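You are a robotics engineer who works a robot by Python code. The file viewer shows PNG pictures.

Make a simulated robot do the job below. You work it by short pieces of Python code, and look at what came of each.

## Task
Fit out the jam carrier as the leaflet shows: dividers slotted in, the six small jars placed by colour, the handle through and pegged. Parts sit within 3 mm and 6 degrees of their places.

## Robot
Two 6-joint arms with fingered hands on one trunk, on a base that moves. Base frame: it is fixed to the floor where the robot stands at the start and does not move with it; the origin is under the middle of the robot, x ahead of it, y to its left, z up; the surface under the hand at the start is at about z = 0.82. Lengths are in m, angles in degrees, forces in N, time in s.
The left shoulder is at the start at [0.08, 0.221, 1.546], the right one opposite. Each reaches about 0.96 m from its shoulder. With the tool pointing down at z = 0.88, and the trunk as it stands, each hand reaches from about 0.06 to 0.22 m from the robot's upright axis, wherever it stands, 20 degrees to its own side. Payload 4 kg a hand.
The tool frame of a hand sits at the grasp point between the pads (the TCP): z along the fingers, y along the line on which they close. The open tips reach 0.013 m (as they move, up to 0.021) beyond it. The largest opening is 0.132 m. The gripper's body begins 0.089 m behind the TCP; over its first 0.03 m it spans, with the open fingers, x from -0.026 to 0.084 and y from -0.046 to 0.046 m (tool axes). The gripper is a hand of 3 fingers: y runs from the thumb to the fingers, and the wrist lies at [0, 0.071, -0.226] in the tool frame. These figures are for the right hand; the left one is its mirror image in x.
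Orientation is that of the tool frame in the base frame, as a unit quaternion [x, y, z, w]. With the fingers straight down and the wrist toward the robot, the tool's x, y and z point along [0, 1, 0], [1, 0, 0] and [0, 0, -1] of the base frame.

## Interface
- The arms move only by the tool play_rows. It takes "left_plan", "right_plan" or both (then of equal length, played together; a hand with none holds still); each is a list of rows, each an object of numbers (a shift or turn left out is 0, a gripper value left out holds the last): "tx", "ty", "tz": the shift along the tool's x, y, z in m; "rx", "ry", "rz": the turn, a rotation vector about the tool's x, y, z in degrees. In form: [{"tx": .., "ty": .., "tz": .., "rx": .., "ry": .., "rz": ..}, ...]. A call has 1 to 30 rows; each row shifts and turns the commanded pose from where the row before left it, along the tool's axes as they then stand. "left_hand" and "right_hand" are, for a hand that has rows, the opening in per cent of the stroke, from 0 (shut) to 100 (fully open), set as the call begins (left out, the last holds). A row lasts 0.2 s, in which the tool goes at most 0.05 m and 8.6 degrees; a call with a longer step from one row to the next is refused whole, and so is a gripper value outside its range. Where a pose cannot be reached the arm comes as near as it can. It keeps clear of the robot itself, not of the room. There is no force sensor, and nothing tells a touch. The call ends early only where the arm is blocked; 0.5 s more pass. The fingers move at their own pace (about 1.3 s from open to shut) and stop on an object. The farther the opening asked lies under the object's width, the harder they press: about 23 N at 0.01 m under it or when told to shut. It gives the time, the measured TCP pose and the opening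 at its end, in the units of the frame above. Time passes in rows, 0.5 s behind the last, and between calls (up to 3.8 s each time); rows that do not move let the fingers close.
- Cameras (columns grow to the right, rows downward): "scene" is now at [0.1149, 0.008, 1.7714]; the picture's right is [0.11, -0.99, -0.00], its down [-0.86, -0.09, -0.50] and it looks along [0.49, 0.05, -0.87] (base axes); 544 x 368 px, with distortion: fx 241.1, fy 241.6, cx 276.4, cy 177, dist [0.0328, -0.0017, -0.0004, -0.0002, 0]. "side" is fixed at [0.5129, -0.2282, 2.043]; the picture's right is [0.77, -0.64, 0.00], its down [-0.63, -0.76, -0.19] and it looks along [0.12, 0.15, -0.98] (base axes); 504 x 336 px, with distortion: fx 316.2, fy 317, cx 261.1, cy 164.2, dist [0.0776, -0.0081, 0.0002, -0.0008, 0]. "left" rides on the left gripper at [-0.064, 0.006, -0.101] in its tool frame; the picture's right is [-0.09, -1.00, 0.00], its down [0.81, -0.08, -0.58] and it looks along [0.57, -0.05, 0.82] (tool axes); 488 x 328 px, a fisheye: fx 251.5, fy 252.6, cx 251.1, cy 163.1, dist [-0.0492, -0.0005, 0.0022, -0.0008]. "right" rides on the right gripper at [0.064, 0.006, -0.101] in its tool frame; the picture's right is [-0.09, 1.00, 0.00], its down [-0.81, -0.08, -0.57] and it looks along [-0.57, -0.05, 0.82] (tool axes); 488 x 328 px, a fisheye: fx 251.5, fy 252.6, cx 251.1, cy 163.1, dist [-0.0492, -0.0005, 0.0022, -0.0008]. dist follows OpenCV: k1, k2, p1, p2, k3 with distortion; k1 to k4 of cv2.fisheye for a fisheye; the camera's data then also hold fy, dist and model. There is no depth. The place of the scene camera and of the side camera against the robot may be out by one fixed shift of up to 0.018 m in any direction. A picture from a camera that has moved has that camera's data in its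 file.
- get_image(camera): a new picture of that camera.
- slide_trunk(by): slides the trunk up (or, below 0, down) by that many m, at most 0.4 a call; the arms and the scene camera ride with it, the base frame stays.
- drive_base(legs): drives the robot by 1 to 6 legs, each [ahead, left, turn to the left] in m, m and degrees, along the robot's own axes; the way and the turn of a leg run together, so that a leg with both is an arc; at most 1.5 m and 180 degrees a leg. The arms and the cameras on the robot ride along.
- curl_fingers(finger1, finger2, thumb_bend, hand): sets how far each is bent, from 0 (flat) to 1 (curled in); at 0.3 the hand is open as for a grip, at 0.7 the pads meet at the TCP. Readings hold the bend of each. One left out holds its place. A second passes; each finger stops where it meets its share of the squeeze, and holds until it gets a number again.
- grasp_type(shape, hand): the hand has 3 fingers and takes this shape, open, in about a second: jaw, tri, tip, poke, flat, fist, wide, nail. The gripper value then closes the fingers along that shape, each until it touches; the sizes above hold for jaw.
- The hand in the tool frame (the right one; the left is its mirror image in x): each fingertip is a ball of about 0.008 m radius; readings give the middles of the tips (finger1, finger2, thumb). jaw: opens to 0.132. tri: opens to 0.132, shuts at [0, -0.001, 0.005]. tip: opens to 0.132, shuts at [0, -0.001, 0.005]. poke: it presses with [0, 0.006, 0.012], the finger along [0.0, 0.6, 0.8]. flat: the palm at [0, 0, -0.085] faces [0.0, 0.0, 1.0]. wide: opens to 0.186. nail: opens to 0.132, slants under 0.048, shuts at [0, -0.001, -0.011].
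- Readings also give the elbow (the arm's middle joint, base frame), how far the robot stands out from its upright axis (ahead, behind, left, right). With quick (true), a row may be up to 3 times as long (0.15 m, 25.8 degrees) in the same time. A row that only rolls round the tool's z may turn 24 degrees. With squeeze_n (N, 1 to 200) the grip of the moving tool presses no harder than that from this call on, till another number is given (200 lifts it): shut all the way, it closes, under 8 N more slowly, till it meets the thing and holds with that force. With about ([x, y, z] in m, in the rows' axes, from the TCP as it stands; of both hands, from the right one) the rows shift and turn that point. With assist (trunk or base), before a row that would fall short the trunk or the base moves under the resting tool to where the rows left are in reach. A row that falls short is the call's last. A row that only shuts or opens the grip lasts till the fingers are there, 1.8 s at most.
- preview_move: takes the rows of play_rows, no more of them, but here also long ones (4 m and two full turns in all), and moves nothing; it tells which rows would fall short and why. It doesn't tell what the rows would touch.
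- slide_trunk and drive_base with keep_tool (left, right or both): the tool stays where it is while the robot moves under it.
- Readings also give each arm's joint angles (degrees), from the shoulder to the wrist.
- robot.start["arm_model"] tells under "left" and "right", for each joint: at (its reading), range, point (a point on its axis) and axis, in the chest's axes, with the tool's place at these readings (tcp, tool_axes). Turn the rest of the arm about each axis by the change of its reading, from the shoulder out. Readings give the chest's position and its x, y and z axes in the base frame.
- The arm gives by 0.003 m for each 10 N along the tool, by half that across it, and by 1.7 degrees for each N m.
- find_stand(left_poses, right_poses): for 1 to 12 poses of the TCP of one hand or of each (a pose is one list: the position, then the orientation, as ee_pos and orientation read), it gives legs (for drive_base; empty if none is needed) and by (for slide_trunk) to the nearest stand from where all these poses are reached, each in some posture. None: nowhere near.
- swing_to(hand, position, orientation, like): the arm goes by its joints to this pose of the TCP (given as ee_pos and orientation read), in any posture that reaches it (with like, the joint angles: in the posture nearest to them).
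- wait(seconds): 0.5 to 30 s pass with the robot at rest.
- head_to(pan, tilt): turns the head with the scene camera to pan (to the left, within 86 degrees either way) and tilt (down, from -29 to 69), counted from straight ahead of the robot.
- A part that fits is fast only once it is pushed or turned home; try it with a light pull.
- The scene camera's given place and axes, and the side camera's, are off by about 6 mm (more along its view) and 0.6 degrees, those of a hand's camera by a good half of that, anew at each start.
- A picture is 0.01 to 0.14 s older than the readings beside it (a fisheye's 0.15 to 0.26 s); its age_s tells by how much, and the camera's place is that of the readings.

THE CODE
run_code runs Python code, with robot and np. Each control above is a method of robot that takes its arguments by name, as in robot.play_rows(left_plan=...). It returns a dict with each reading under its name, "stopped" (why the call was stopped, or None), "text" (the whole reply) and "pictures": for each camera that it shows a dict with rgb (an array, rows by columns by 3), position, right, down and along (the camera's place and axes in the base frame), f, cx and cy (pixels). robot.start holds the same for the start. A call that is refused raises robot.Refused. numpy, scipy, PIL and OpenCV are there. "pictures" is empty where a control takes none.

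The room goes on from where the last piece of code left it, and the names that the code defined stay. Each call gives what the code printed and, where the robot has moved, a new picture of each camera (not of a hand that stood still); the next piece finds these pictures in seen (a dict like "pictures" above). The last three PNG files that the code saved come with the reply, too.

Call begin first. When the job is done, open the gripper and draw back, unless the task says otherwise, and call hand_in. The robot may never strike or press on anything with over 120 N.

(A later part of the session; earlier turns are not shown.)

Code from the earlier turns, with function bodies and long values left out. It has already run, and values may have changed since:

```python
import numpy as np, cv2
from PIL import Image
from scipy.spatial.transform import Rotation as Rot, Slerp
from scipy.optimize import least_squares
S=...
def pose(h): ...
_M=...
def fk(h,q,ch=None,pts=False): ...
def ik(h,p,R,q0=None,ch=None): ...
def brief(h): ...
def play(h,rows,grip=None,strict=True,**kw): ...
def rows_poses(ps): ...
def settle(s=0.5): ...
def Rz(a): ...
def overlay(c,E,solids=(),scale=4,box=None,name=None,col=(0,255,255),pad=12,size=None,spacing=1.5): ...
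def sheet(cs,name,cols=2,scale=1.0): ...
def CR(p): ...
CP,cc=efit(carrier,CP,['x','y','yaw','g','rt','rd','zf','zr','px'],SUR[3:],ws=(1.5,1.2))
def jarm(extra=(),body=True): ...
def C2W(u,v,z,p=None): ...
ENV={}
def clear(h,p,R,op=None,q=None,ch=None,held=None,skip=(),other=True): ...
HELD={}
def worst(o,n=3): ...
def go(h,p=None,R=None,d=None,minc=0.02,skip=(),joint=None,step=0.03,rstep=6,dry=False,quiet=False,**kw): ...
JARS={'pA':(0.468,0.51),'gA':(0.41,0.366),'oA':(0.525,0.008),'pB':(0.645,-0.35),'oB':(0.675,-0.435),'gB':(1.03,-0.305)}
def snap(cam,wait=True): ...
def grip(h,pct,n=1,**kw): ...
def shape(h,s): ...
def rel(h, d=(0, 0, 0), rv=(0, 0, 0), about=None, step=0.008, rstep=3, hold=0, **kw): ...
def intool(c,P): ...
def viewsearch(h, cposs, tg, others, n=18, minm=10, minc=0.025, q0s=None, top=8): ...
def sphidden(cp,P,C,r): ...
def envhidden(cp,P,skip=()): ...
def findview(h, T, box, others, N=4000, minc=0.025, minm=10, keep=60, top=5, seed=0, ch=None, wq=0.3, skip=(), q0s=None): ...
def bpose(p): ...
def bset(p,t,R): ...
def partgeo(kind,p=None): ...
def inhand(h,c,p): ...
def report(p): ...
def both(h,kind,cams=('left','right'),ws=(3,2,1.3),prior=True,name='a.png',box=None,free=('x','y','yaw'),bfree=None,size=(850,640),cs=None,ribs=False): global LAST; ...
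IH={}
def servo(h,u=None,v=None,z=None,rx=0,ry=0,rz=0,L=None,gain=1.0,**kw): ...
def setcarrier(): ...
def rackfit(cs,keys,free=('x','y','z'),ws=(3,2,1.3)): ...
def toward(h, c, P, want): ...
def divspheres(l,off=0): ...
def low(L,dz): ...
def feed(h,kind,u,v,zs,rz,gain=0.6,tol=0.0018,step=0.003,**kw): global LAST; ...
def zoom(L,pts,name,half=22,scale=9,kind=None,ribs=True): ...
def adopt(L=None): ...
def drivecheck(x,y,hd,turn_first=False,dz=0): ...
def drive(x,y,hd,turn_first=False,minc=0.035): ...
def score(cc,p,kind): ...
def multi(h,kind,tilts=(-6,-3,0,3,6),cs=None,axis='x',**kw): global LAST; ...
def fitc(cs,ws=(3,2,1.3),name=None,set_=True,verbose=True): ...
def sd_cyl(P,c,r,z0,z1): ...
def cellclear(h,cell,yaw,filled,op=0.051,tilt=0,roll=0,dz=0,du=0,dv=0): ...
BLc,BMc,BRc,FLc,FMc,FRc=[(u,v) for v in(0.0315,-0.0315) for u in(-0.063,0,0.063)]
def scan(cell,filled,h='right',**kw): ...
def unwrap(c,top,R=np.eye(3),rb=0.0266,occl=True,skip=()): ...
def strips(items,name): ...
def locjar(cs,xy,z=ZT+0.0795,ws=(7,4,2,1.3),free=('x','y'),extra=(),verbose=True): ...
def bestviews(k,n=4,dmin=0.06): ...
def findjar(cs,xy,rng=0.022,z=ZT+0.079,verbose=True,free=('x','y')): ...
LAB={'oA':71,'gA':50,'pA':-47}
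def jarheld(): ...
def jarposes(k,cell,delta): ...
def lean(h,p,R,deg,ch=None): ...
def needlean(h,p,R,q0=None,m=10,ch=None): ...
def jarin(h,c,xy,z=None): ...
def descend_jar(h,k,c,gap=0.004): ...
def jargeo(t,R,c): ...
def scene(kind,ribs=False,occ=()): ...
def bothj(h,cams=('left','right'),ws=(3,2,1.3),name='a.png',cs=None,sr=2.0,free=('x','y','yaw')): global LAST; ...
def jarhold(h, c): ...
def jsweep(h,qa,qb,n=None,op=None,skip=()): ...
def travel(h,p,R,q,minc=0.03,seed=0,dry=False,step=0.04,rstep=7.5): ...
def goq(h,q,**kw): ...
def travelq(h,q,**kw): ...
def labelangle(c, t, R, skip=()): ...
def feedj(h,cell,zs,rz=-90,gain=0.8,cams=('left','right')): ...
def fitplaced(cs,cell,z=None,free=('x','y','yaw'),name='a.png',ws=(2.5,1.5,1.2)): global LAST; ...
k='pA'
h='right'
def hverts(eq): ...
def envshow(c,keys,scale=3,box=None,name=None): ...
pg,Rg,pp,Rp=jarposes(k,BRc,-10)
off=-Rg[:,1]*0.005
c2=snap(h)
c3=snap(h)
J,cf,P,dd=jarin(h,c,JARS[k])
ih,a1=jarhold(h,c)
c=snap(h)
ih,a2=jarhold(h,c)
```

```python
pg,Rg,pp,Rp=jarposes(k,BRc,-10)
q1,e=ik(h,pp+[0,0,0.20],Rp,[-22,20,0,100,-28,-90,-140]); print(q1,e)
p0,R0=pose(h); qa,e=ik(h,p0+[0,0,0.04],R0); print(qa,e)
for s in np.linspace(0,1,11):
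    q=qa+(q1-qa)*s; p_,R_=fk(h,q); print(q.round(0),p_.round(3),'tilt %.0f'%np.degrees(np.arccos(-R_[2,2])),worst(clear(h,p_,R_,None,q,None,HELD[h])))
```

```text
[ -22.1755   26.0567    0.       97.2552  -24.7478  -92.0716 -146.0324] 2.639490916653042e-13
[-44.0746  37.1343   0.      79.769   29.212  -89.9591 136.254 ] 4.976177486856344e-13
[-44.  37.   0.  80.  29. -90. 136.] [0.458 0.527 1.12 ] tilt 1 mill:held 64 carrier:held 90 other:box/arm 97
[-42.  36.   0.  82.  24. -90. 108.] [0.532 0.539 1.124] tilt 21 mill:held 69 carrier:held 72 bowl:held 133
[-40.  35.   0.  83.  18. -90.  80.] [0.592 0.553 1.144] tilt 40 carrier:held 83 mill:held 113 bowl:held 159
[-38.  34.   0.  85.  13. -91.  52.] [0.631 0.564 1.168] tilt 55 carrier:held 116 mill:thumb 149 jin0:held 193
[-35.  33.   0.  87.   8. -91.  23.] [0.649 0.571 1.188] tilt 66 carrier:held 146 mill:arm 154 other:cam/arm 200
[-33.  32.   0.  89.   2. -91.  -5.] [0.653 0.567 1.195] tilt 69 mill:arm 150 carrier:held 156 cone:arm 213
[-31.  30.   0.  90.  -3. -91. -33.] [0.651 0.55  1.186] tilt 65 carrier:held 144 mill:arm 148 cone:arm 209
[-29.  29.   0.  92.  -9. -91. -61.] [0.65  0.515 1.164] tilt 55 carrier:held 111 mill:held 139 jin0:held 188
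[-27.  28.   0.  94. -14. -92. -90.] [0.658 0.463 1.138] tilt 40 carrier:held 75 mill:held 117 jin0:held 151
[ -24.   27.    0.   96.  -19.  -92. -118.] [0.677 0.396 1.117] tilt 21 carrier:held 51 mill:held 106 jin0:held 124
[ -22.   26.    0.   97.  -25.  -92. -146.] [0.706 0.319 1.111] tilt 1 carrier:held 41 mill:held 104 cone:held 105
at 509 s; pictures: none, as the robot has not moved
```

```python
print(_M[h]['rng'])
def uprightpath(h,qa,qb,n=12,m=9,zmin=1.105,ch=None,wt=1.0,wp=60):
    lo,hi=_M[h]['rng'][:,0]+m,_M[h]['rng'][:,1]-m; pa,pb=fk(h,qa,ch)[0],fk(h,qb,ch)[0]; Q=[qa]; I=[0,1,3,4,5]
    for s in np.arange(1,n)/n:
        q0=qa+(qb-qa)*s; pt=pa+(pb-pa)*s
        def f(x):
            q=q0.copy(); q[I]=x; p,R=fk(h,q,ch); foot=p[2]+min(0,R[2,2])*0.08-0.027*np.sqrt(max(0,1-R[2,2]**2))
            return np.r_[np.degrees(Rot.align_vectors([[0,0,-1]],[R[:,2]])[0].as_rotvec()[:2])*wt,(p-pt)[:2]*wp,min(0,foot-(zmin-0.08))*3000,(x-q0[I])*0.12]
        r=least_squares(f,np.clip(q0[I],lo[I]+.1,hi[I]-.1),bounds=(lo[I],hi[I])); q=q0.copy(); q[I]=r.x; Q.append(q)
    return Q+[qb]
def showpath(h,Q,ch=None):
    for q in Q:
        p_,R_=fk(h,q,ch); print(q.round(0),p_.round(3),'tilt %.0f'%np.degrees(np.arccos(-R_[2,2])),'g in tool',(-R_[2]).round(2),worst(clear(h,p_,R_,None,q,ch,HELD.get(h))))
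Q=uprightpath(h,qa,q1); showpath(h,Q)
```

```text
[[-107.  107.]
 [ -66.  124.]
 [   0.    0.]
 [   2.  147.]
 [-164.  164.]
 [-115.  115.]
 [-172.  172.]]
[-44.  37.   0.  80.  29. -90. 136.] [0.458 0.527 1.12 ] tilt 1 g in tool [-0.   -0.02  1.  ] mill:held 64 carrier:held 90 other:box/arm 97
[ -40.   39.    0.   74.   40. -101.  113.] [0.478 0.51  1.105] tilt 0 g in tool [-0.01 -0.    1.  ] mill:held 50 carrier:held 76 bowl:held 114
[ -38.   50.    0.   52.   41. -106.   89.] [0.513 0.54  1.105] tilt 1 g in tool [-0.02 -0.    1.  ] mill:held 54 carrier:held 77 bowl:held 114
[ -37.   65.    0.   24.   36. -106.   66.] [0.546 0.55  1.105] tilt 1 g in tool [-0.02 -0.01  1.  ] mill:held 52 carrier:held 76 bowl:held 114
[ -35.   72.    0.   11.   27. -106.   42.] [0.577 0.547 1.108] tilt 7 g in tool [-0.08 -0.09  0.99] carrier:held 67 mill:held 70 bowl:held 117
[ -35.   72.    0.   11.   13. -106.   19.] [0.614 0.552 1.109] tilt 15 g in tool [-0.09 -0.24  0.97] carrier:held 65 mill:held 107 bowl:held 118
[ -35.   72.    0.   11.   -3. -106.   -5.] [0.645 0.542 1.109] tilt 17 g in tool [ 0.03 -0.29  0.96] carrier:held 49 bowl:held 118 mill:thumb 119
[ -34.   72.    0.   11.  -19. -106.  -28.] [0.669 0.516 1.109] tilt 12 g in tool [ 0.11 -0.18  0.98] carrier:held 39 jin0:held 115 bowl:held 117
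[ -33.   71.    0.   11.  -31. -106.  -52.] [0.682 0.476 1.106] tilt 2 g in tool [ 0.03 -0.02  1.  ] carrier:held 36 jin0:held 112 bowl:held 114
[ -31.   59.    0.   35.  -38. -106.  -75.] [0.71  0.46  1.106] tilt 1 g in tool [ 0.02 -0.01  1.  ] carrier:held 36 jin0:held 112 bowl:held 114
[ -29.   43.    0.   67.  -42. -106.  -99.] [0.708 0.406 1.106] tilt 2 g in tool [ 0.03 -0.    1.  ] carrier:held 45 jin0:held 112 mill:finger 123
[ -27.   29.    0.   91.  -38. -102. -123.] [0.687 0.337 1.105] tilt 0 g in tool [ 0.01 -0.    1.  ] carrier:held 35 mill:held 94 jin0:held 112
[ -22.   26.    0.   97.  -25.  -92. -146.] [0.706 0.319 1.111] tilt 1 g in tool [ 0.   -0.02  1.  ] carrier:held 41 mill:held 104 cone:held 105
at 509 s; pictures: none, as the robot has not moved
```

```python
def uprightpath(h,qa,qb,n=12,m=9,zmin=1.115,ch=None,wt=1.0,wp=60,elb=32):
    lo,hi=_M[h]['rng'][:,0]+m,_M[h]['rng'][:,1]-m; lo[3]=elb; pa,pb=fk(h,qa,ch)[0],fk(h,qb,ch)[0]; Q=[qa]; I=[0,1,3,4,5]
    for s in np.arange(1,n)/n:
        q0=qa+(qb-qa)*s; pt=pa+(pb-pa)*s
        def f(x):
            q=q0.copy(); q[I]=x; p,R=fk(h,q,ch); foot=p[2]+min(0,R[2,2])*0.08-0.027*np.sqrt(max(0,1-R[2,2]**2))
            return np.r_[np.degrees(Rot.align_vectors([[0,0,-1]],[R[:,2]])[0].as_rotvec()[:2])*wt,(p-pt)[:2]*wp,min(0,foot-(zmin-0.08))*3000,(x-q0[I])*0.3]
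        r=least_squares(f,np.clip(q0[I],lo[I]+.1,hi[I]-.1),bounds=(lo[I],hi[I])); q=q0.copy(); q[I]=r.x; Q.append(q)
    return Q+[qb]
def qrows(h,Q,step=0.025,rstep=6):
    q0=np.array(S[h+'_joint angles'],float); p0,R0=pose(h); a,b=fk(h,q0); dp=p0-a; dr=b.T@R0; Q=[q0]+list(Q); ps=[(p0,R0)]; qs=[q0]
    for qa,qb in zip(Q[:-1],Q[1:]):
        (a,A),(b,B)=fk(h,qa),fk(h,qb); n=int(np.ceil(max(np.linalg.norm(a-b)/step,np.degrees(Rot.from_matrix(A.T@B).magnitude())/rstep,np.abs(qa-qb).max()/7,1e-6)))
        for i in range(1,n+1):
            q=qa+(qb-qa)*i/n; p,R=fk(h,q); ps.append((p+dp,R@dr)); qs.append(q)
    return ps,qs,rows_poses(ps)
def runq(h,Q,minc=0.025,dry=False,skip=(),**kw):
    ps,qs,rows=qrows(h,Q,**kw); o={}
    for (p,R),q in zip(ps,qs):
        for k_,v in clear(h,p,R,None,q,None,HELD.get(h),skip).items():
            if k_ not in o or v[0]<o[k_][0]: o[k_]=v
    print('rows',len(rows),worst(o))
    if dry: return rows
    if min(v[0] for v in o.values())<minc: raise RuntimeError('refused')
    play(h,rows); brief(h)
Q=uprightpath(h,qa,q1); showpath(h,Q)
rows=runq(h,Q,dry=True)
print(robot.preview_move(right_plan=rows[:30])['text'][:600])
```

```text
[-44.  37.   0.  80.  29. -90. 136.] [0.458 0.527 1.12 ] tilt 1 g in tool [-0.   -0.02  1.  ] mill:held 64 carrier:held 90 other:box/arm 97
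[ -41.   39.    0.   75.   39. -101.  113.] [0.477 0.516 1.116] tilt 2 g in tool [-0.03 -0.01  1.  ] mill:held 60 carrier:held 73 other:palm/arm 120
[ -39.   48.    0.   60.   40. -106.   89.] [0.511 0.544 1.117] tilt 6 g in tool [-0.1  -0.04  0.99] mill:held 62 carrier:held 83 bowl:held 126
[ -37.   59.    0.   39.   35. -106.   66.] [0.551 0.572 1.118] tilt 10 g in tool [-0.15 -0.09  0.98] mill:held 77 carrier:held 98 bowl:held 127
[ -36.   62.    0.   32.   27. -106.   42.] [0.59  0.584 1.119] tilt 19 g in tool [-0.21 -0.24  0.95] mill:held 97 carrier:held 100 bowl:held 128
[ -35.   62.    0.   32.   13. -106.   19.] [0.629 0.585 1.118] tilt 26 g in tool [-0.15 -0.42  0.9 ] carrier:held 92 mill:ttip 122 bowl:held 129
[ -34.   62.    0.   32.   -3. -106.   -5.] [0.664 0.572 1.118] tilt 28 g in tool [ 0.04 -0.47  0.88] carrier:held 74 bowl:held 128 mill:thumb 134
[ -34.   62.    0.   32.  -19. -106.  -28.] [0.692 0.546 1.119] tilt 24 g in tool [ 0.19 -0.36  0.91] carrier:held 60 bowl:held 128 jin0:held 136
[ -32.   62.    0.   32.  -30. -106.  -52.] [0.71  0.508 1.119] tilt 14 g in tool [ 0.18 -0.17  0.97] carrier:held 58 jin0:held 125 bowl:held 127
[ -30.   52.    0.   51.  -37. -106.  -75.] [0.722 0.466 1.118] tilt 10 g in tool [ 0.16 -0.08  0.98] carrier:held 54 jin0:held 125 bowl:held 127
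[ -28.   40.    0.   74.  -40. -106.  -99.] [0.711 0.401 1.117] tilt 6 g in tool [ 0.11 -0.03  0.99] carrier:held 48 jin0:held 124 mill:finger 127
[ -26.   30.    0.   91.  -37. -102. -123.] [0.696 0.341 1.116] tilt 2 g in tool [ 0.04 -0.02  1.  ] carrier:held 46 mill:held 104 cone:held 118
[ -22.   26.    0.   97.  -25.  -92. -146.] [0.706 0.319 1.111] tilt 1 g in tool [ 0.   -0.02  1.  ] carrier:held 41 mill:held 104 cone:held 105
rows 53 carrier:held 40 mill:held 59 bowl:held 88
every row is in reach
right fingertips at the last pose, as now bent (base frame): [[0.675, 0.593, 1.122], [0.698, 0.587, 1.125], [0.678, 0.539, 1.101]]
at 509 s; pictures: scene, side
```

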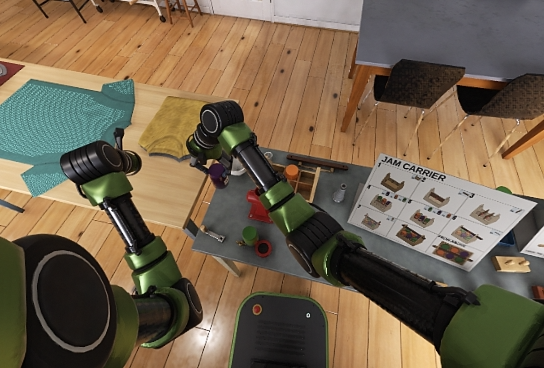

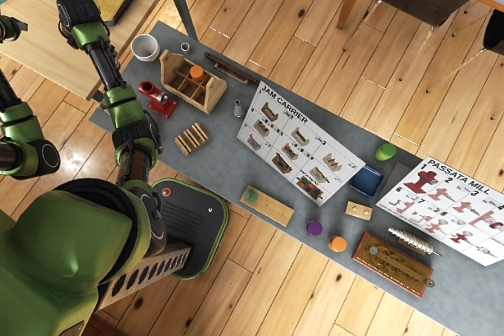

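```python
runq(h,Q)
c=snap(h); ih,a1=jarhold(h,c)
fitc([c],name='b.png')
Image.fromarray(a1).save('a.png')
pg,Rg,pp,Rp=jarposes(k,BRc,-10) if k in JARS else None
def celltargets(cell):
    T=[C2W(cell[0]+du,cell[1]+dv,0.887) for du,dv in((-.029,-.029),(.029,-.029),(-.029,.029),(.029,.029))]
    T+=[C2W(cell[0],cell[1]-0.028,z) for z in(0.90,0.93,0.96)]+[C2W(cell[0]-0.028,cell[1],z) for z in(0.92,0.95)]
    return T
V=findview('left',celltargets(BRc),[(-0.12,0.12),(-0.25,-0.10),(0.95,1.12)],[(pp+[0,0,0.19],Rp),(pp,Rp),(pp+[0,0,0.068],Rp)])
```

```text
rows 53 carrier:held 40 mill:held 59 bowl:held 88
t 520.8 right p [0.7093 0.3211 1.1062] z [-0.02   0.001 -1.   ] yaw -171.8 open 0.0409 q [-22.3, 25.8, 0.0, 97.4, -24.7, -91.8, -145.5]
held: change mm [ 2.5  0.4 -2.6] deg [ 0.2  0.  -0. ] open 0.0409
carrier 0.6566 0.3695 18.54 d mm 1.5 0.7 dyaw 0.09
0 s 0.69 xxxxxxxxx cam [ 0.079 -0.213  1.023] [-27. -19.   0. 107.  21. -50.   6.] mill:palm 26 gA:box 44
1 s 0.61 xxxxxxxxx cam [ 0.083 -0.219  1.049] [-29. -21.   0. 109.  27. -47.  11.] other: 27 mill:palm 37
2 s 0.60 xxxxxxxxx cam [ 0.089 -0.229  1.008] [-33. -21.   0. 102.  18. -30.   7.] mill:finger 29 gA:arm 45
3 s 0.60 xxxxxxxxx cam [ 0.059 -0.171  1.027] [-51.  -9.   0.  81.  51.  33.  79.] in1:ftip 29 carrier:ttip 29
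4 s 0.54 xxxxxxxxx cam [-0.003 -0.173  1.02 ] [-48. -11.   0.  87.  59.  45. 107.] other: 27 in1:ftip 31
at 521 s; pictures: scene, right, side, b.png, a.png
```

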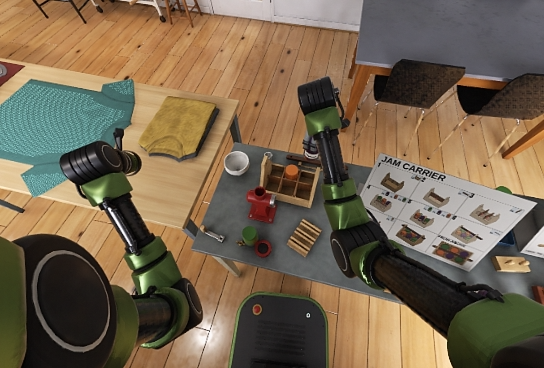

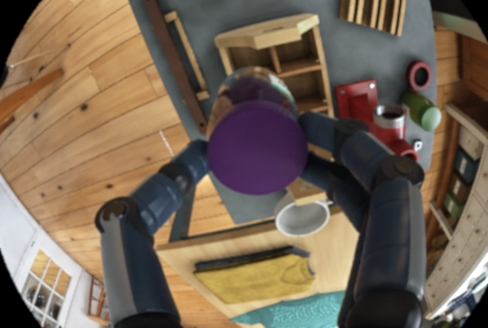

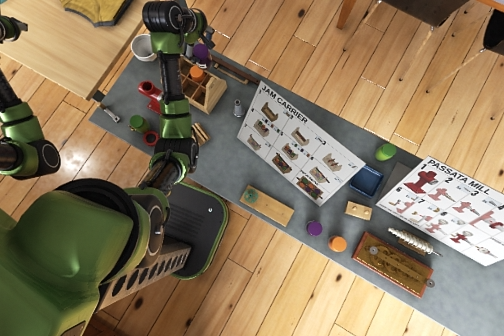

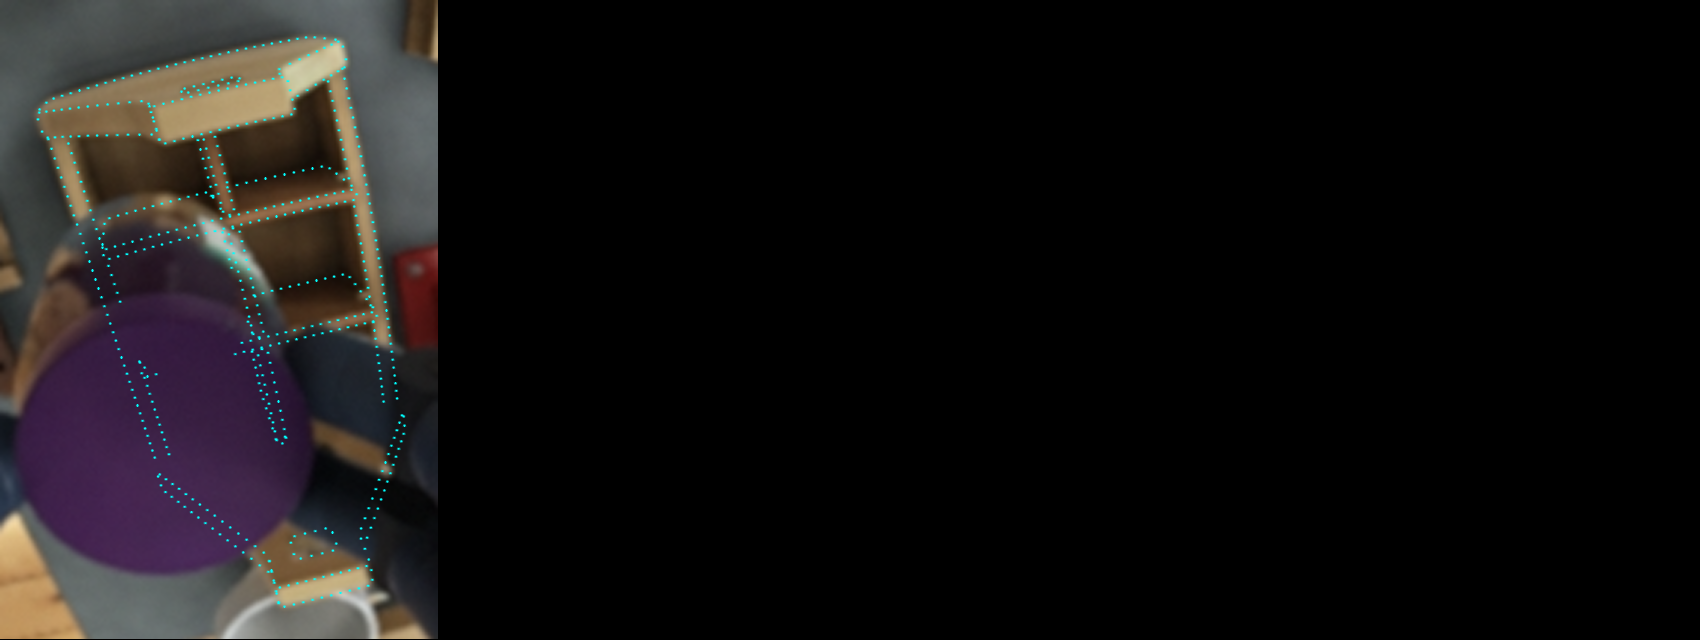

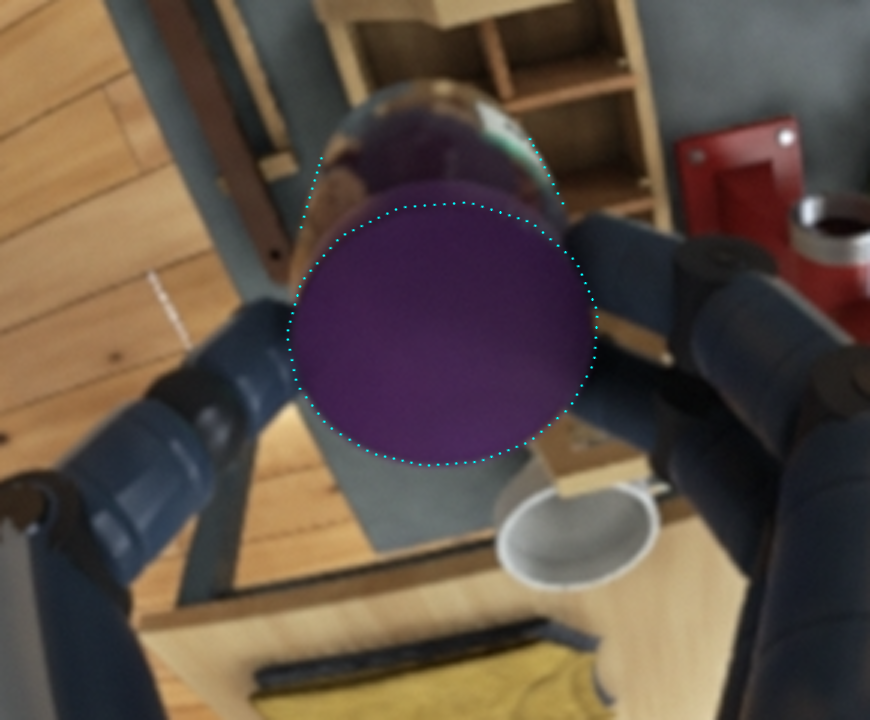

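```python
V=findview('left',celltargets(BRc),[(-0.10,0.14),(-0.28,-0.10),(0.97,1.14)],[(pp+[0,0,0.19],Rp),(pp,Rp),(pp+[0,0,0.068],Rp)],N=9000,minc=0.035,seed=1,top=8)
travel('left',*V[0],dry=True)
```

```text
0 s 0.60 xxxxxxxxx cam [ 0.062 -0.231  1.054] [-22. -21.   0. 113.  28. -61.  -5.] mill:palm 36 other: 42
1 s 0.59 xxxxxxxxx cam [ 0.078 -0.249  1.005] [-32. -20.   0. 112.   1. -60.  -2.] mill:thumb 39 other: 54
2 s 0.59 xxxxxxxxx cam [ 0.077 -0.247  1.02 ] [-30. -19.   0. 114.   6. -65. -12.] other: 37 mill:palm 37
3 s 0.54 xxxxxxxxx cam [ 0.085 -0.261  1.002] [-37. -15.   0. 113.  -9. -78. -15.] mill:box 39 other: 42
4 s 0.51 xxxxxxxxx cam [ 0.074 -0.275  0.982] [-30. -21.   0. 110.   6. -62. -20.] gA:palm 37 mill:finger 47
5 s 0.51 xxxxxxxxx cam [ 0.038 -0.249  1.078] [-15. -23.   0. 119.  33. -73.  -8.] mill:thumb 43 other: 49
6 s 0.51 xxxxxxxxx cam [ 0.072 -0.272  0.986] [-34. -22.   0. 112.  -4. -58. -15.] mill:thumb 38 gA:palm 50
7 s 0.50 xxxxxxxxx cam [ 0.045 -0.266  1.038] [-19. -24.   0. 116.  24. -65. -20.] mill:thumb 41 other: 54
route [array([  35.,    5.,    0.,  133.,   11., -104.,   61.]), array([-22., -21.,   0., 121.,  26., -68.,  -1.])]
at 521 s; pictures: none, as the robot has not moved
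```

```python
travel('left',*V[0])
go(h,pp+[0,0,0.12],Rp,minc=0.002,step=0.02)
L=bothj(h,sr=1.0)
```

```text
left t 528 [0.5512 0.283  0.9971] err [-1.4  1.5  1.3] 0.5 deg q [-21. -21.   0. 113.  29. -61.  -6.] m 26 err 0 | mill:palm 36 other:cam/arm 57 in1:ttip 70
right t 530 [0.7059 0.3194 1.0327] err [-1.2 -0.5  1.5] 0.5 deg q [ -22.   22.    0.   89.  -25.  -81. -141.] m 24 err 0 | carrier:held 2 jin0:held 38 in0:held 63
part in carrier: u 63.9 v 30.7 z 1035.0 mm | rx -0.42 ry -1.60 rz -89.99
  foot mm [ 63.3  28.5 956.6] | carrier d -1.1 0.4 -0.01 | in hand change mm [ 0.9 -0.6 -1.2] deg [-1.5  0.3  0. ] open 0.0412
at 530 s; pictures: scene, right, left, side, a.png
```

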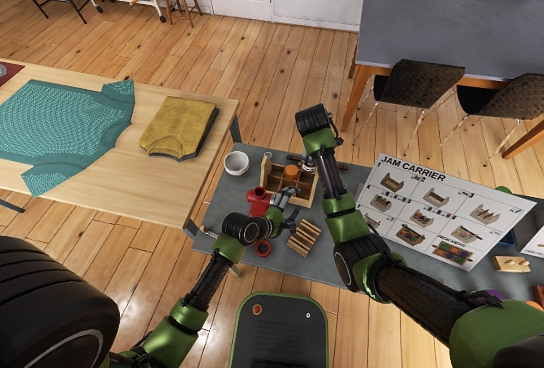

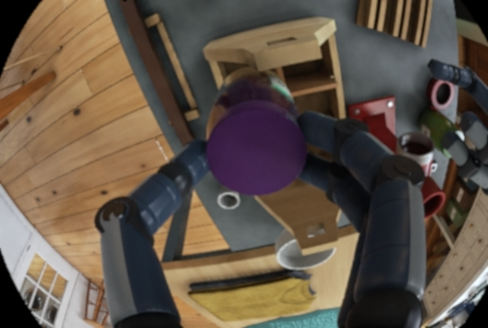

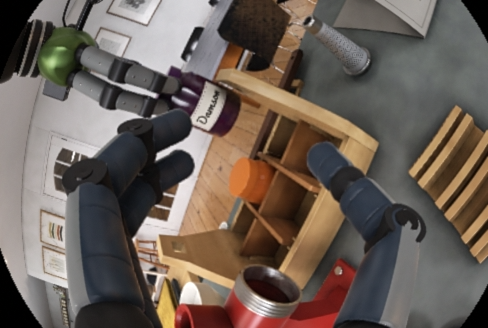

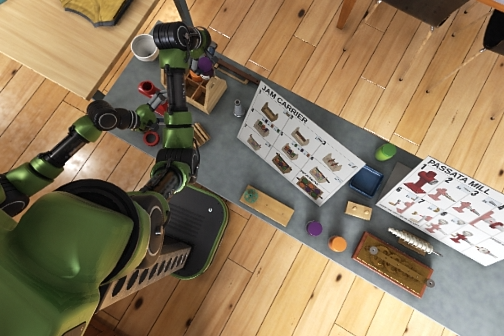

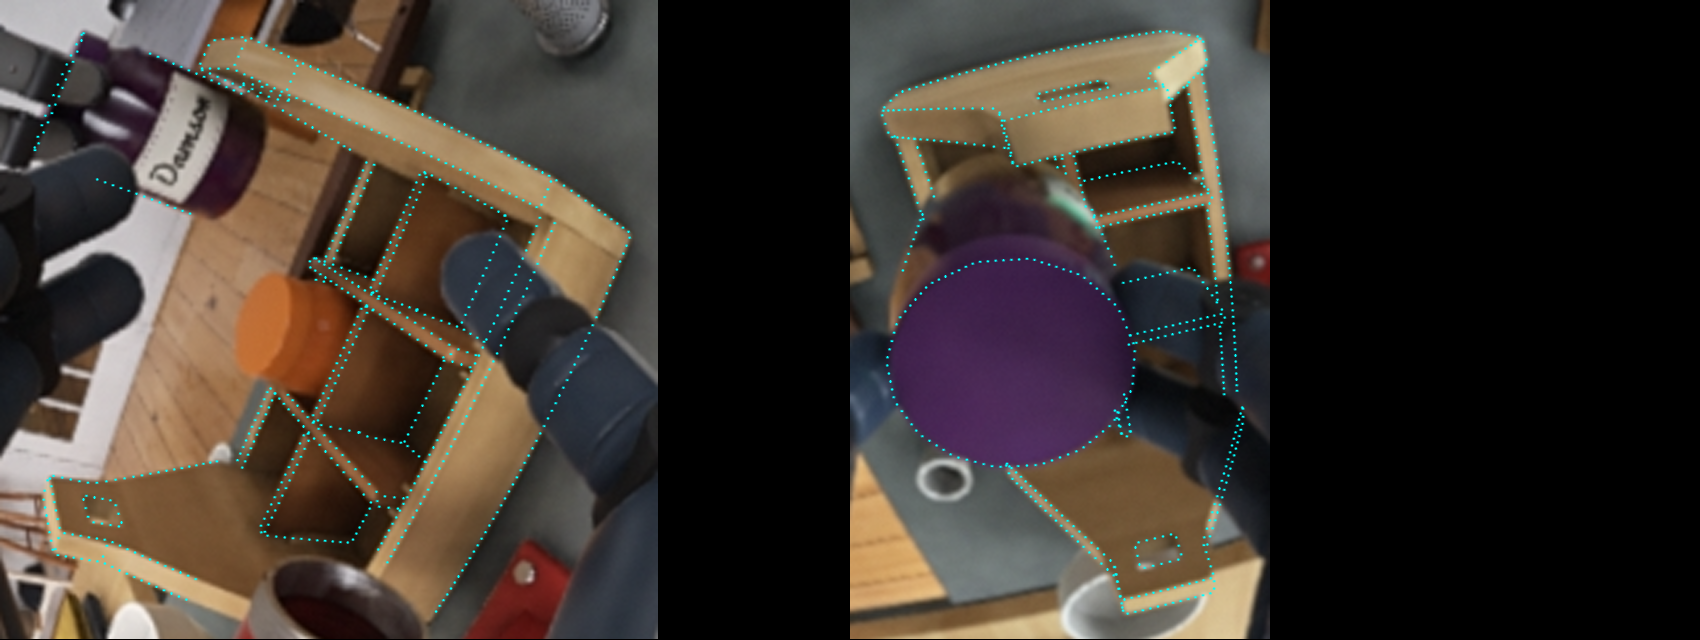

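```python
adopt()
servo(h,0.0595,0.032,1.03,rx=None,ry=None,rz=None,step=0.004)
rel(h,[0,0,-0.055],step=0.01)
L=bothj(h,sr=1.0)
t,R=bpose(L['p']); im=labelangle(L['cc'][0],t,R,skip=('carrier',)); strips([('pA',im)],'b.png'); print(worst(clear(h,*pose(h))))
```

```text
-> move mm (u,v,z) [-4.4  1.3 -5. ] rot [-0. -0. -0.]
part in carrier: u 58.8 v 32.0 z 975.0 mm | rx -0.92 ry -0.46 rz -89.95
  foot mm [ 57.5  31.4 896.5] | carrier d 0.3 -0.8 -0.03 | in hand change mm [ 0.9 -0.6 -0.8] deg [-0.5 -0.4 -0. ] open 0.0412
label edges: rise -55 (78) fall 21 (-29) -> middle by rise 0, by fall -34
carrier:ftip 17 jin0:ttip 49 other:finger/ftip 71
at 533 s; pictures: scene, right, side, a.png, b.png
```

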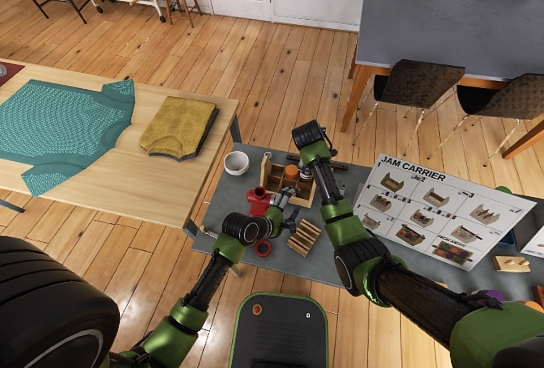

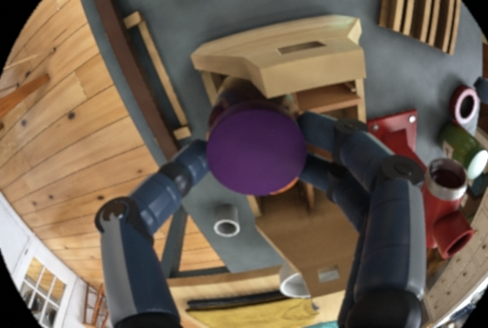

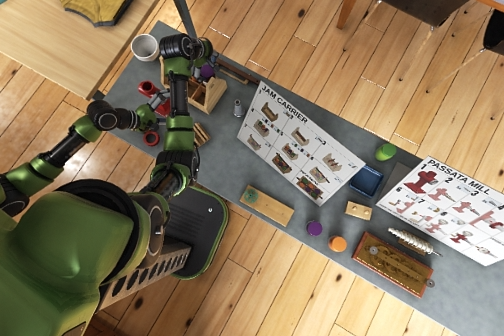

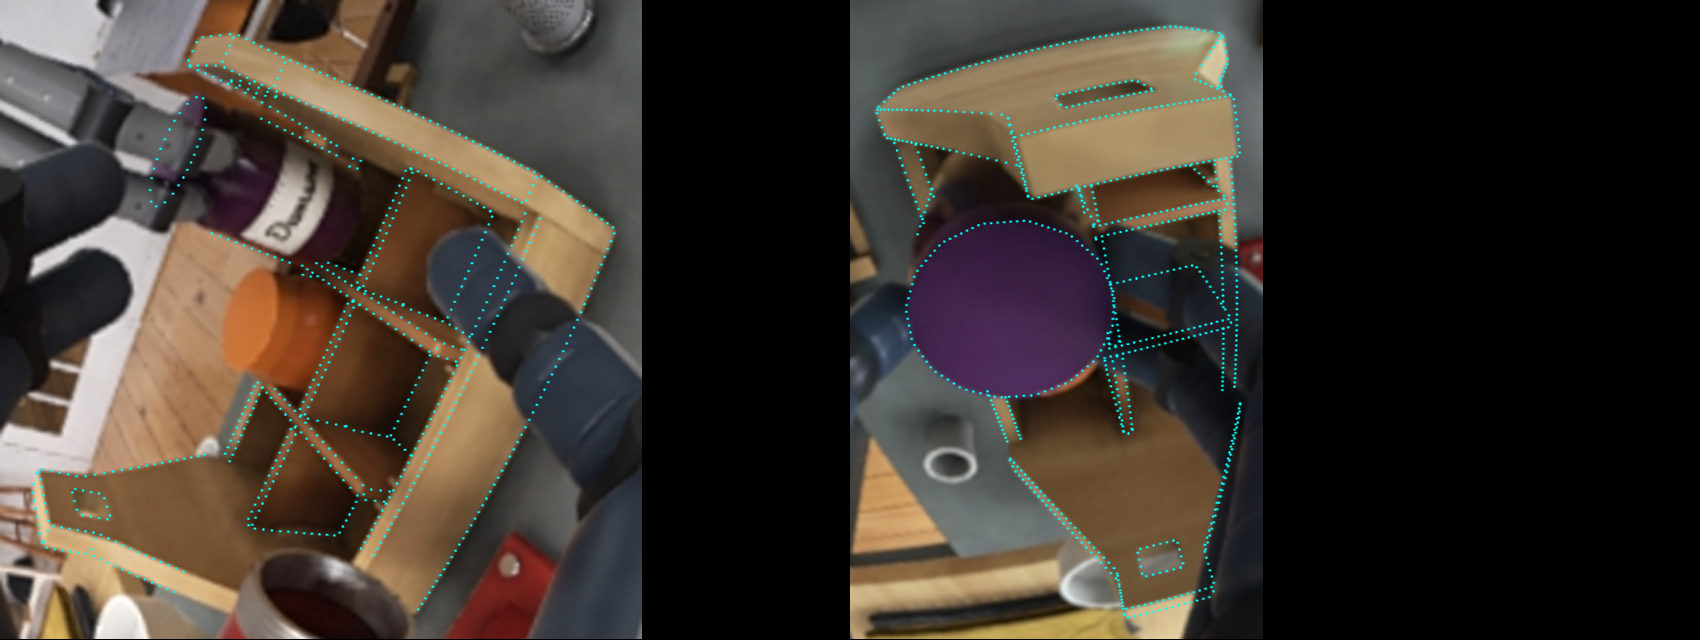

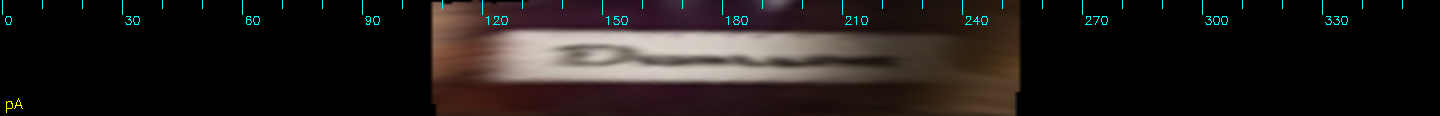

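```python
def feedj(h,cell,zs,rz=-90,gain=0.8,cams=('left','right'),sr=0.7):
    for z in zs:
        L=LAST; mid=(L['u']*0.4+L['foot']*0.6); cu=L['u']; a=L['a']
        servo(h,cu[0]+gain*(cell[0]-mid[0]),cu[1]+gain*(cell[1]-mid[1]),z,rx=None,ry=None,rz=rz,step=0.006)
        r=bothj(h,cams,ws=(2,1.3),sr=sr)
        if r['u'][2]-z>0.0025 or np.abs(r['ih'][0]-IH[h][0]).max()>0.002 or Rot.from_matrix(r['ih'][1]@IH[h][1].T).magnitude()>0.045: print('CHECK'); return False
    return True
IH[h]=((L['ih'][0]+IH[h][0])/2,IH[h][1]); adopt()
feedj(h,BRc,[0.971,0.969],gain=0.9)
```

```text
-> move mm (u,v,z) [ 4.5 -0.1 -4. ] rot [ 0.   -0.   -0.05]
part in carrier: u 62.7 v 32.2 z 971.2 mm | rx -0.87 ry -0.29 rz -90.00
  foot mm [ 61.5  31.8 892.7] | carrier d -0.1 0.5 0.02 | in hand change mm [ 0.3 -0.2 -0.3] deg [-0.3 -0.4  0. ] open 0.0412
  -> move mm (u,v,z) [ 0.9 -0.4 -2.2] rot [ 0.  0. -0.]
part in carrier: u 63.6 v 31.9 z 967.8 mm | rx -0.59 ry -0.27 rz -90.02
  foot mm [ 62.8  31.6 889.3] | carrier d 0.3 0.1 0.03 | in hand change mm [-0.2 -0.3  0. ] deg [-0.2 -0.2  0. ] open 0.0412
at 536 s; pictures: scene, right, side, a.png
```

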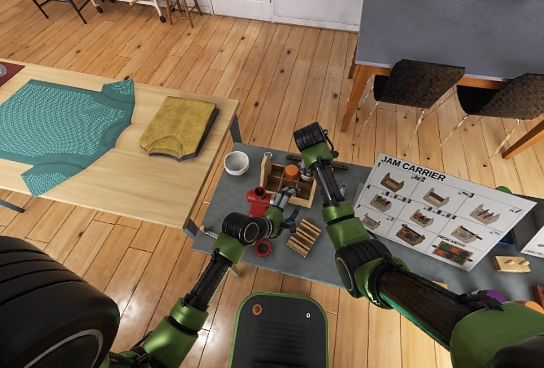

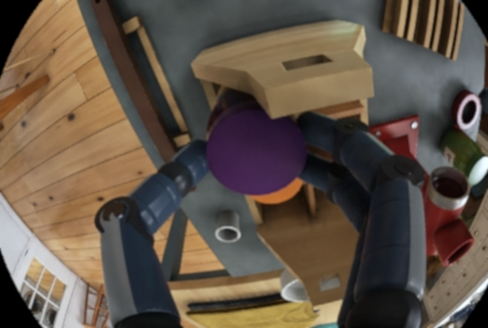

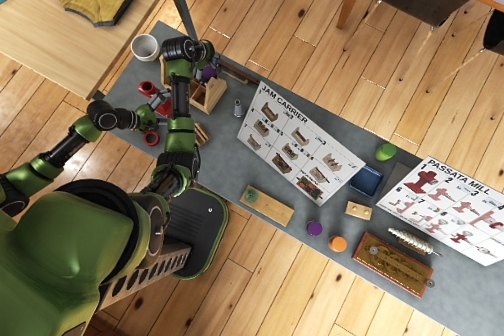

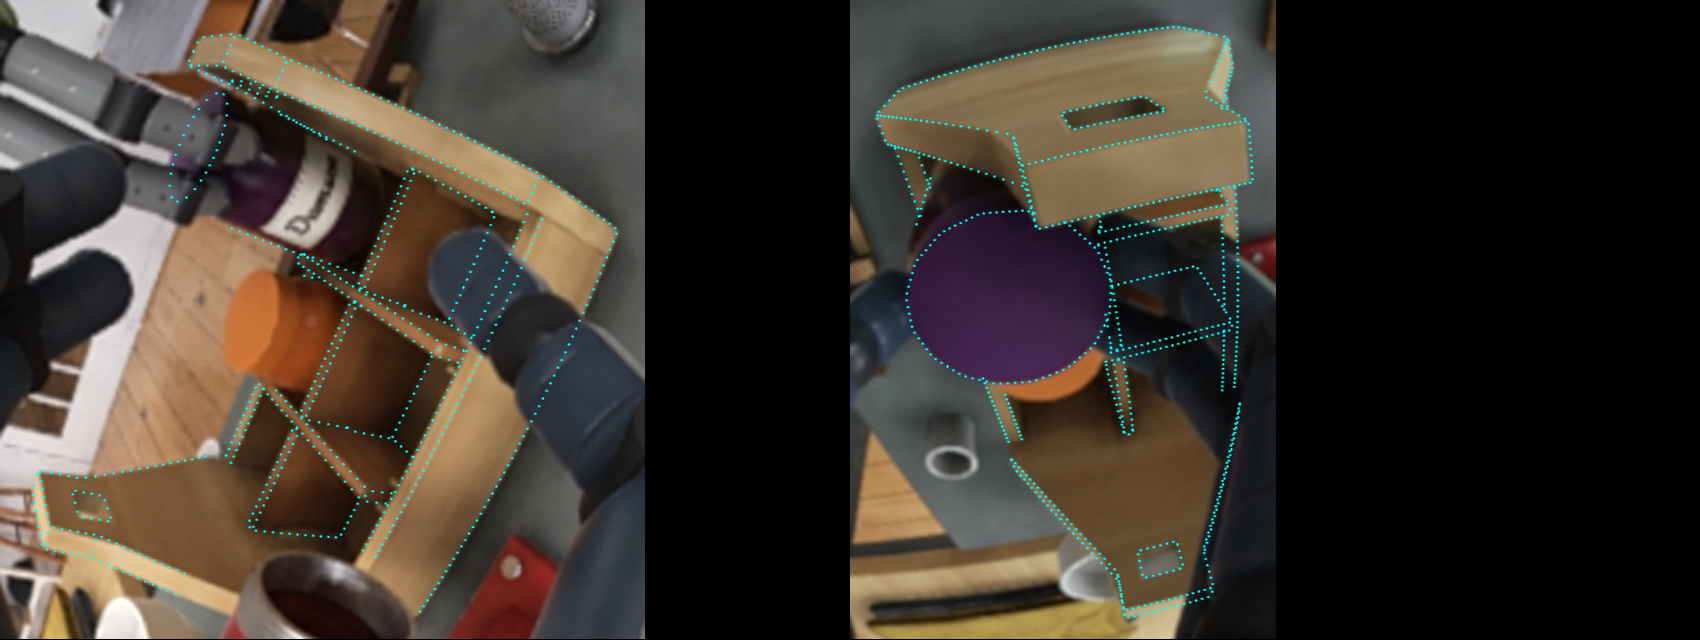

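```python
feedj(h,BRc,[0.958,0.945,0.93,0.915]); print(worst(clear(h,*pose(h),op=0.054)))
```

```text
-> move mm (u,v,z) [-0.1 -0.2 -9.8] rot [-0.   -0.    0.02]
part in carrier: u 64.1 v 30.7 z 958.3 mm | rx -0.74 ry -0.05 rz -90.01
  foot mm [ 63.   30.7 879.8] | carrier d 0.3 0.4 0.01 | in hand change mm [ 0.3 -0.2 -0.4] deg [ 0.  -0.3  0. ] open 0.0412
  -> move mm (u,v,z) [ -0.4   0.6 -13.3] rot [0.   0.   0.01]
part in carrier: u 62.9 v 32.2 z 944.3 mm | rx -0.53 ry 0.10 rz -90.00
  foot mm [ 62.2  32.3 865.8] | carrier d 0.2 0.4 -0.03 | in hand change mm [-0.4 -0.2  0.2] deg [ 0.1 -0.1  0. ] open 0.0412
  -> move mm (u,v,z) [  0.4  -0.6 -14.3] rot [-0.  0. -0.]
part in carrier: u 63.0 v 31.1 z 930.2 mm | rx -0.36 ry 0.00 rz -89.99
  foot mm [ 62.5  31.1 851.7] | carrier d 0.3 -0.2 -0.02 | in hand change mm [-0.9 -0.3  0.3] deg [0.1 0.  0. ] open 0.0412
  -> move mm (u,v,z) [  0.2   0.3 -15.2] rot [-0.    0.   -0.01]
part in carrier: u 63.2 v 31.7 z 915.6 mm | rx -0.52 ry -0.09 rz -90.01
  foot mm [ 62.5  31.5 837.1] | carrier d -0.1 0.2 0.02 | in hand change mm [-0.6  0.3 -0.4] deg [-0.1 -0.1  0. ] open 0.0412
carrier:palm 11 in0:ftip 15 in1:ftip 15
at 542 s; pictures: scene, right, side, a.png
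```

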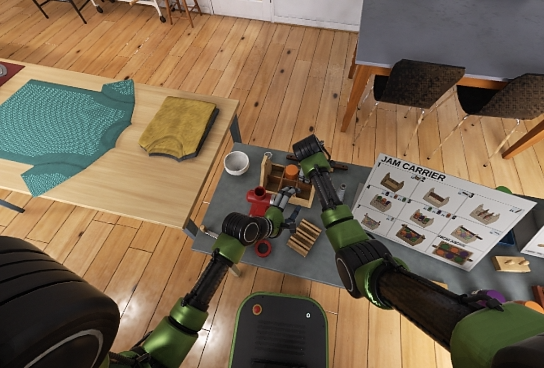

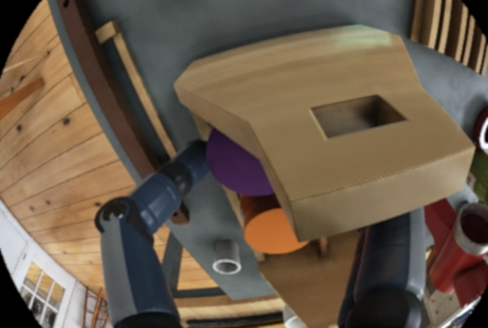

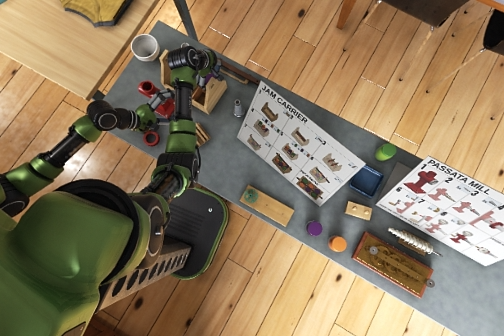

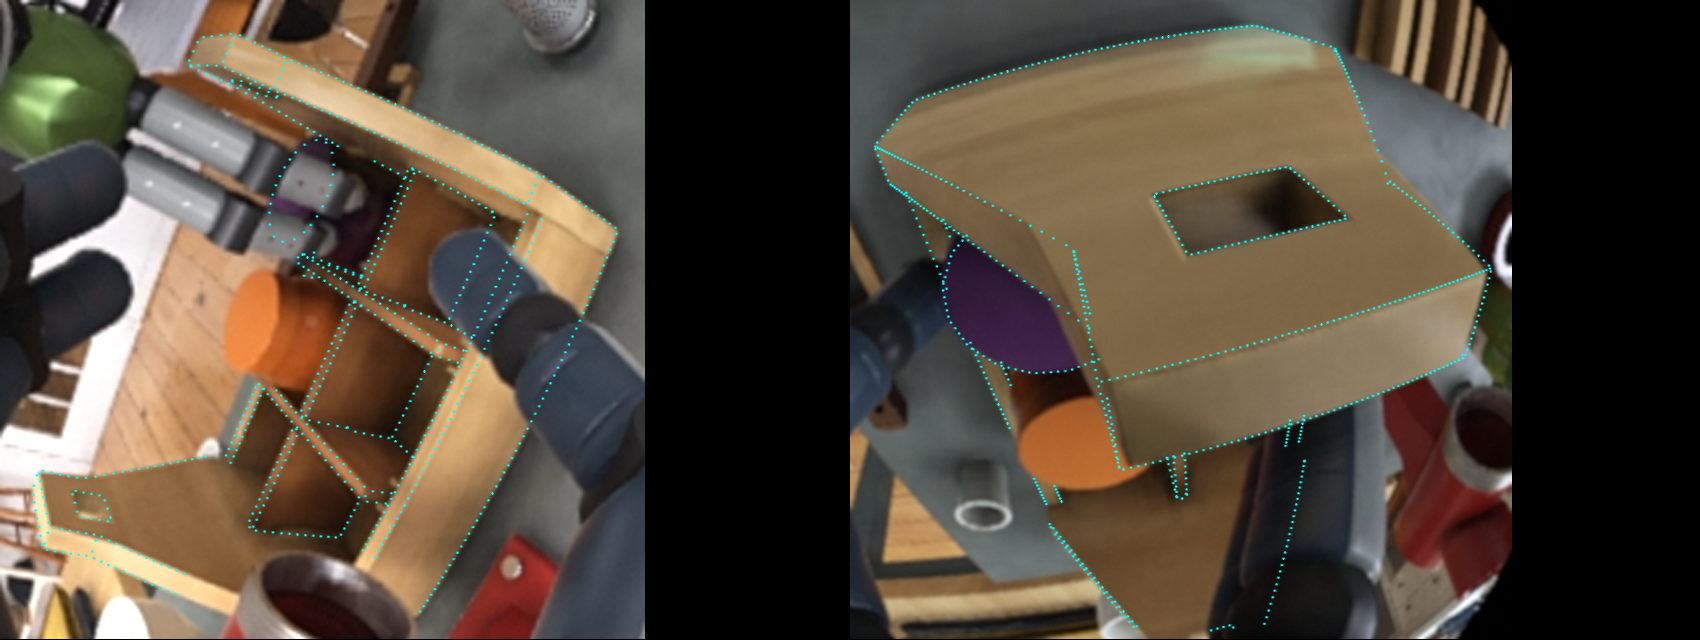

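```python
rel(h,[0,0,-0.0038],step=0.002)
L=bothj(h,ws=(2,1.3),sr=0.7,name=None)
grip(h,42,3); HELD.pop(h); print(S[h+'_opening'])
rel(h,[0,0,0.025],step=0.006)
go(h,d=CR(CP)@[-0.012,0,0.09],minc=0.004,step=0.02)
settle(); cs=[snap('left',False),snap('right',False)]
fitplaced(cs,BRc)
```

```text
part in carrier: u 62.9 v 31.3 z 912.0 mm | rx -0.42 ry 0.01 rz -89.92
  foot mm [ 62.3  31.4 833.5] | carrier d -0.1 -0.1 0.06 | in hand change mm [-0.9  0.4 -0.2] deg [-0.  0. -0.] open 0.0412
0.0553
right t 548 [0.7018 0.3318 1.0266] err [0.3 2.7 0.9] 0.0 deg q [ -23.   22.    0.   88.  -25.  -81. -140.] m 32 err 0 | carrier:finger 12 jin0:ftip 24 in1:ttip 36
jar top in carrier mm [ 64.2  30.3 913.2] off [ 1.2 -1.2] | carrier 0.6554 0.3696 18.54
at 548 s; pictures: scene, right, side, a.png
```

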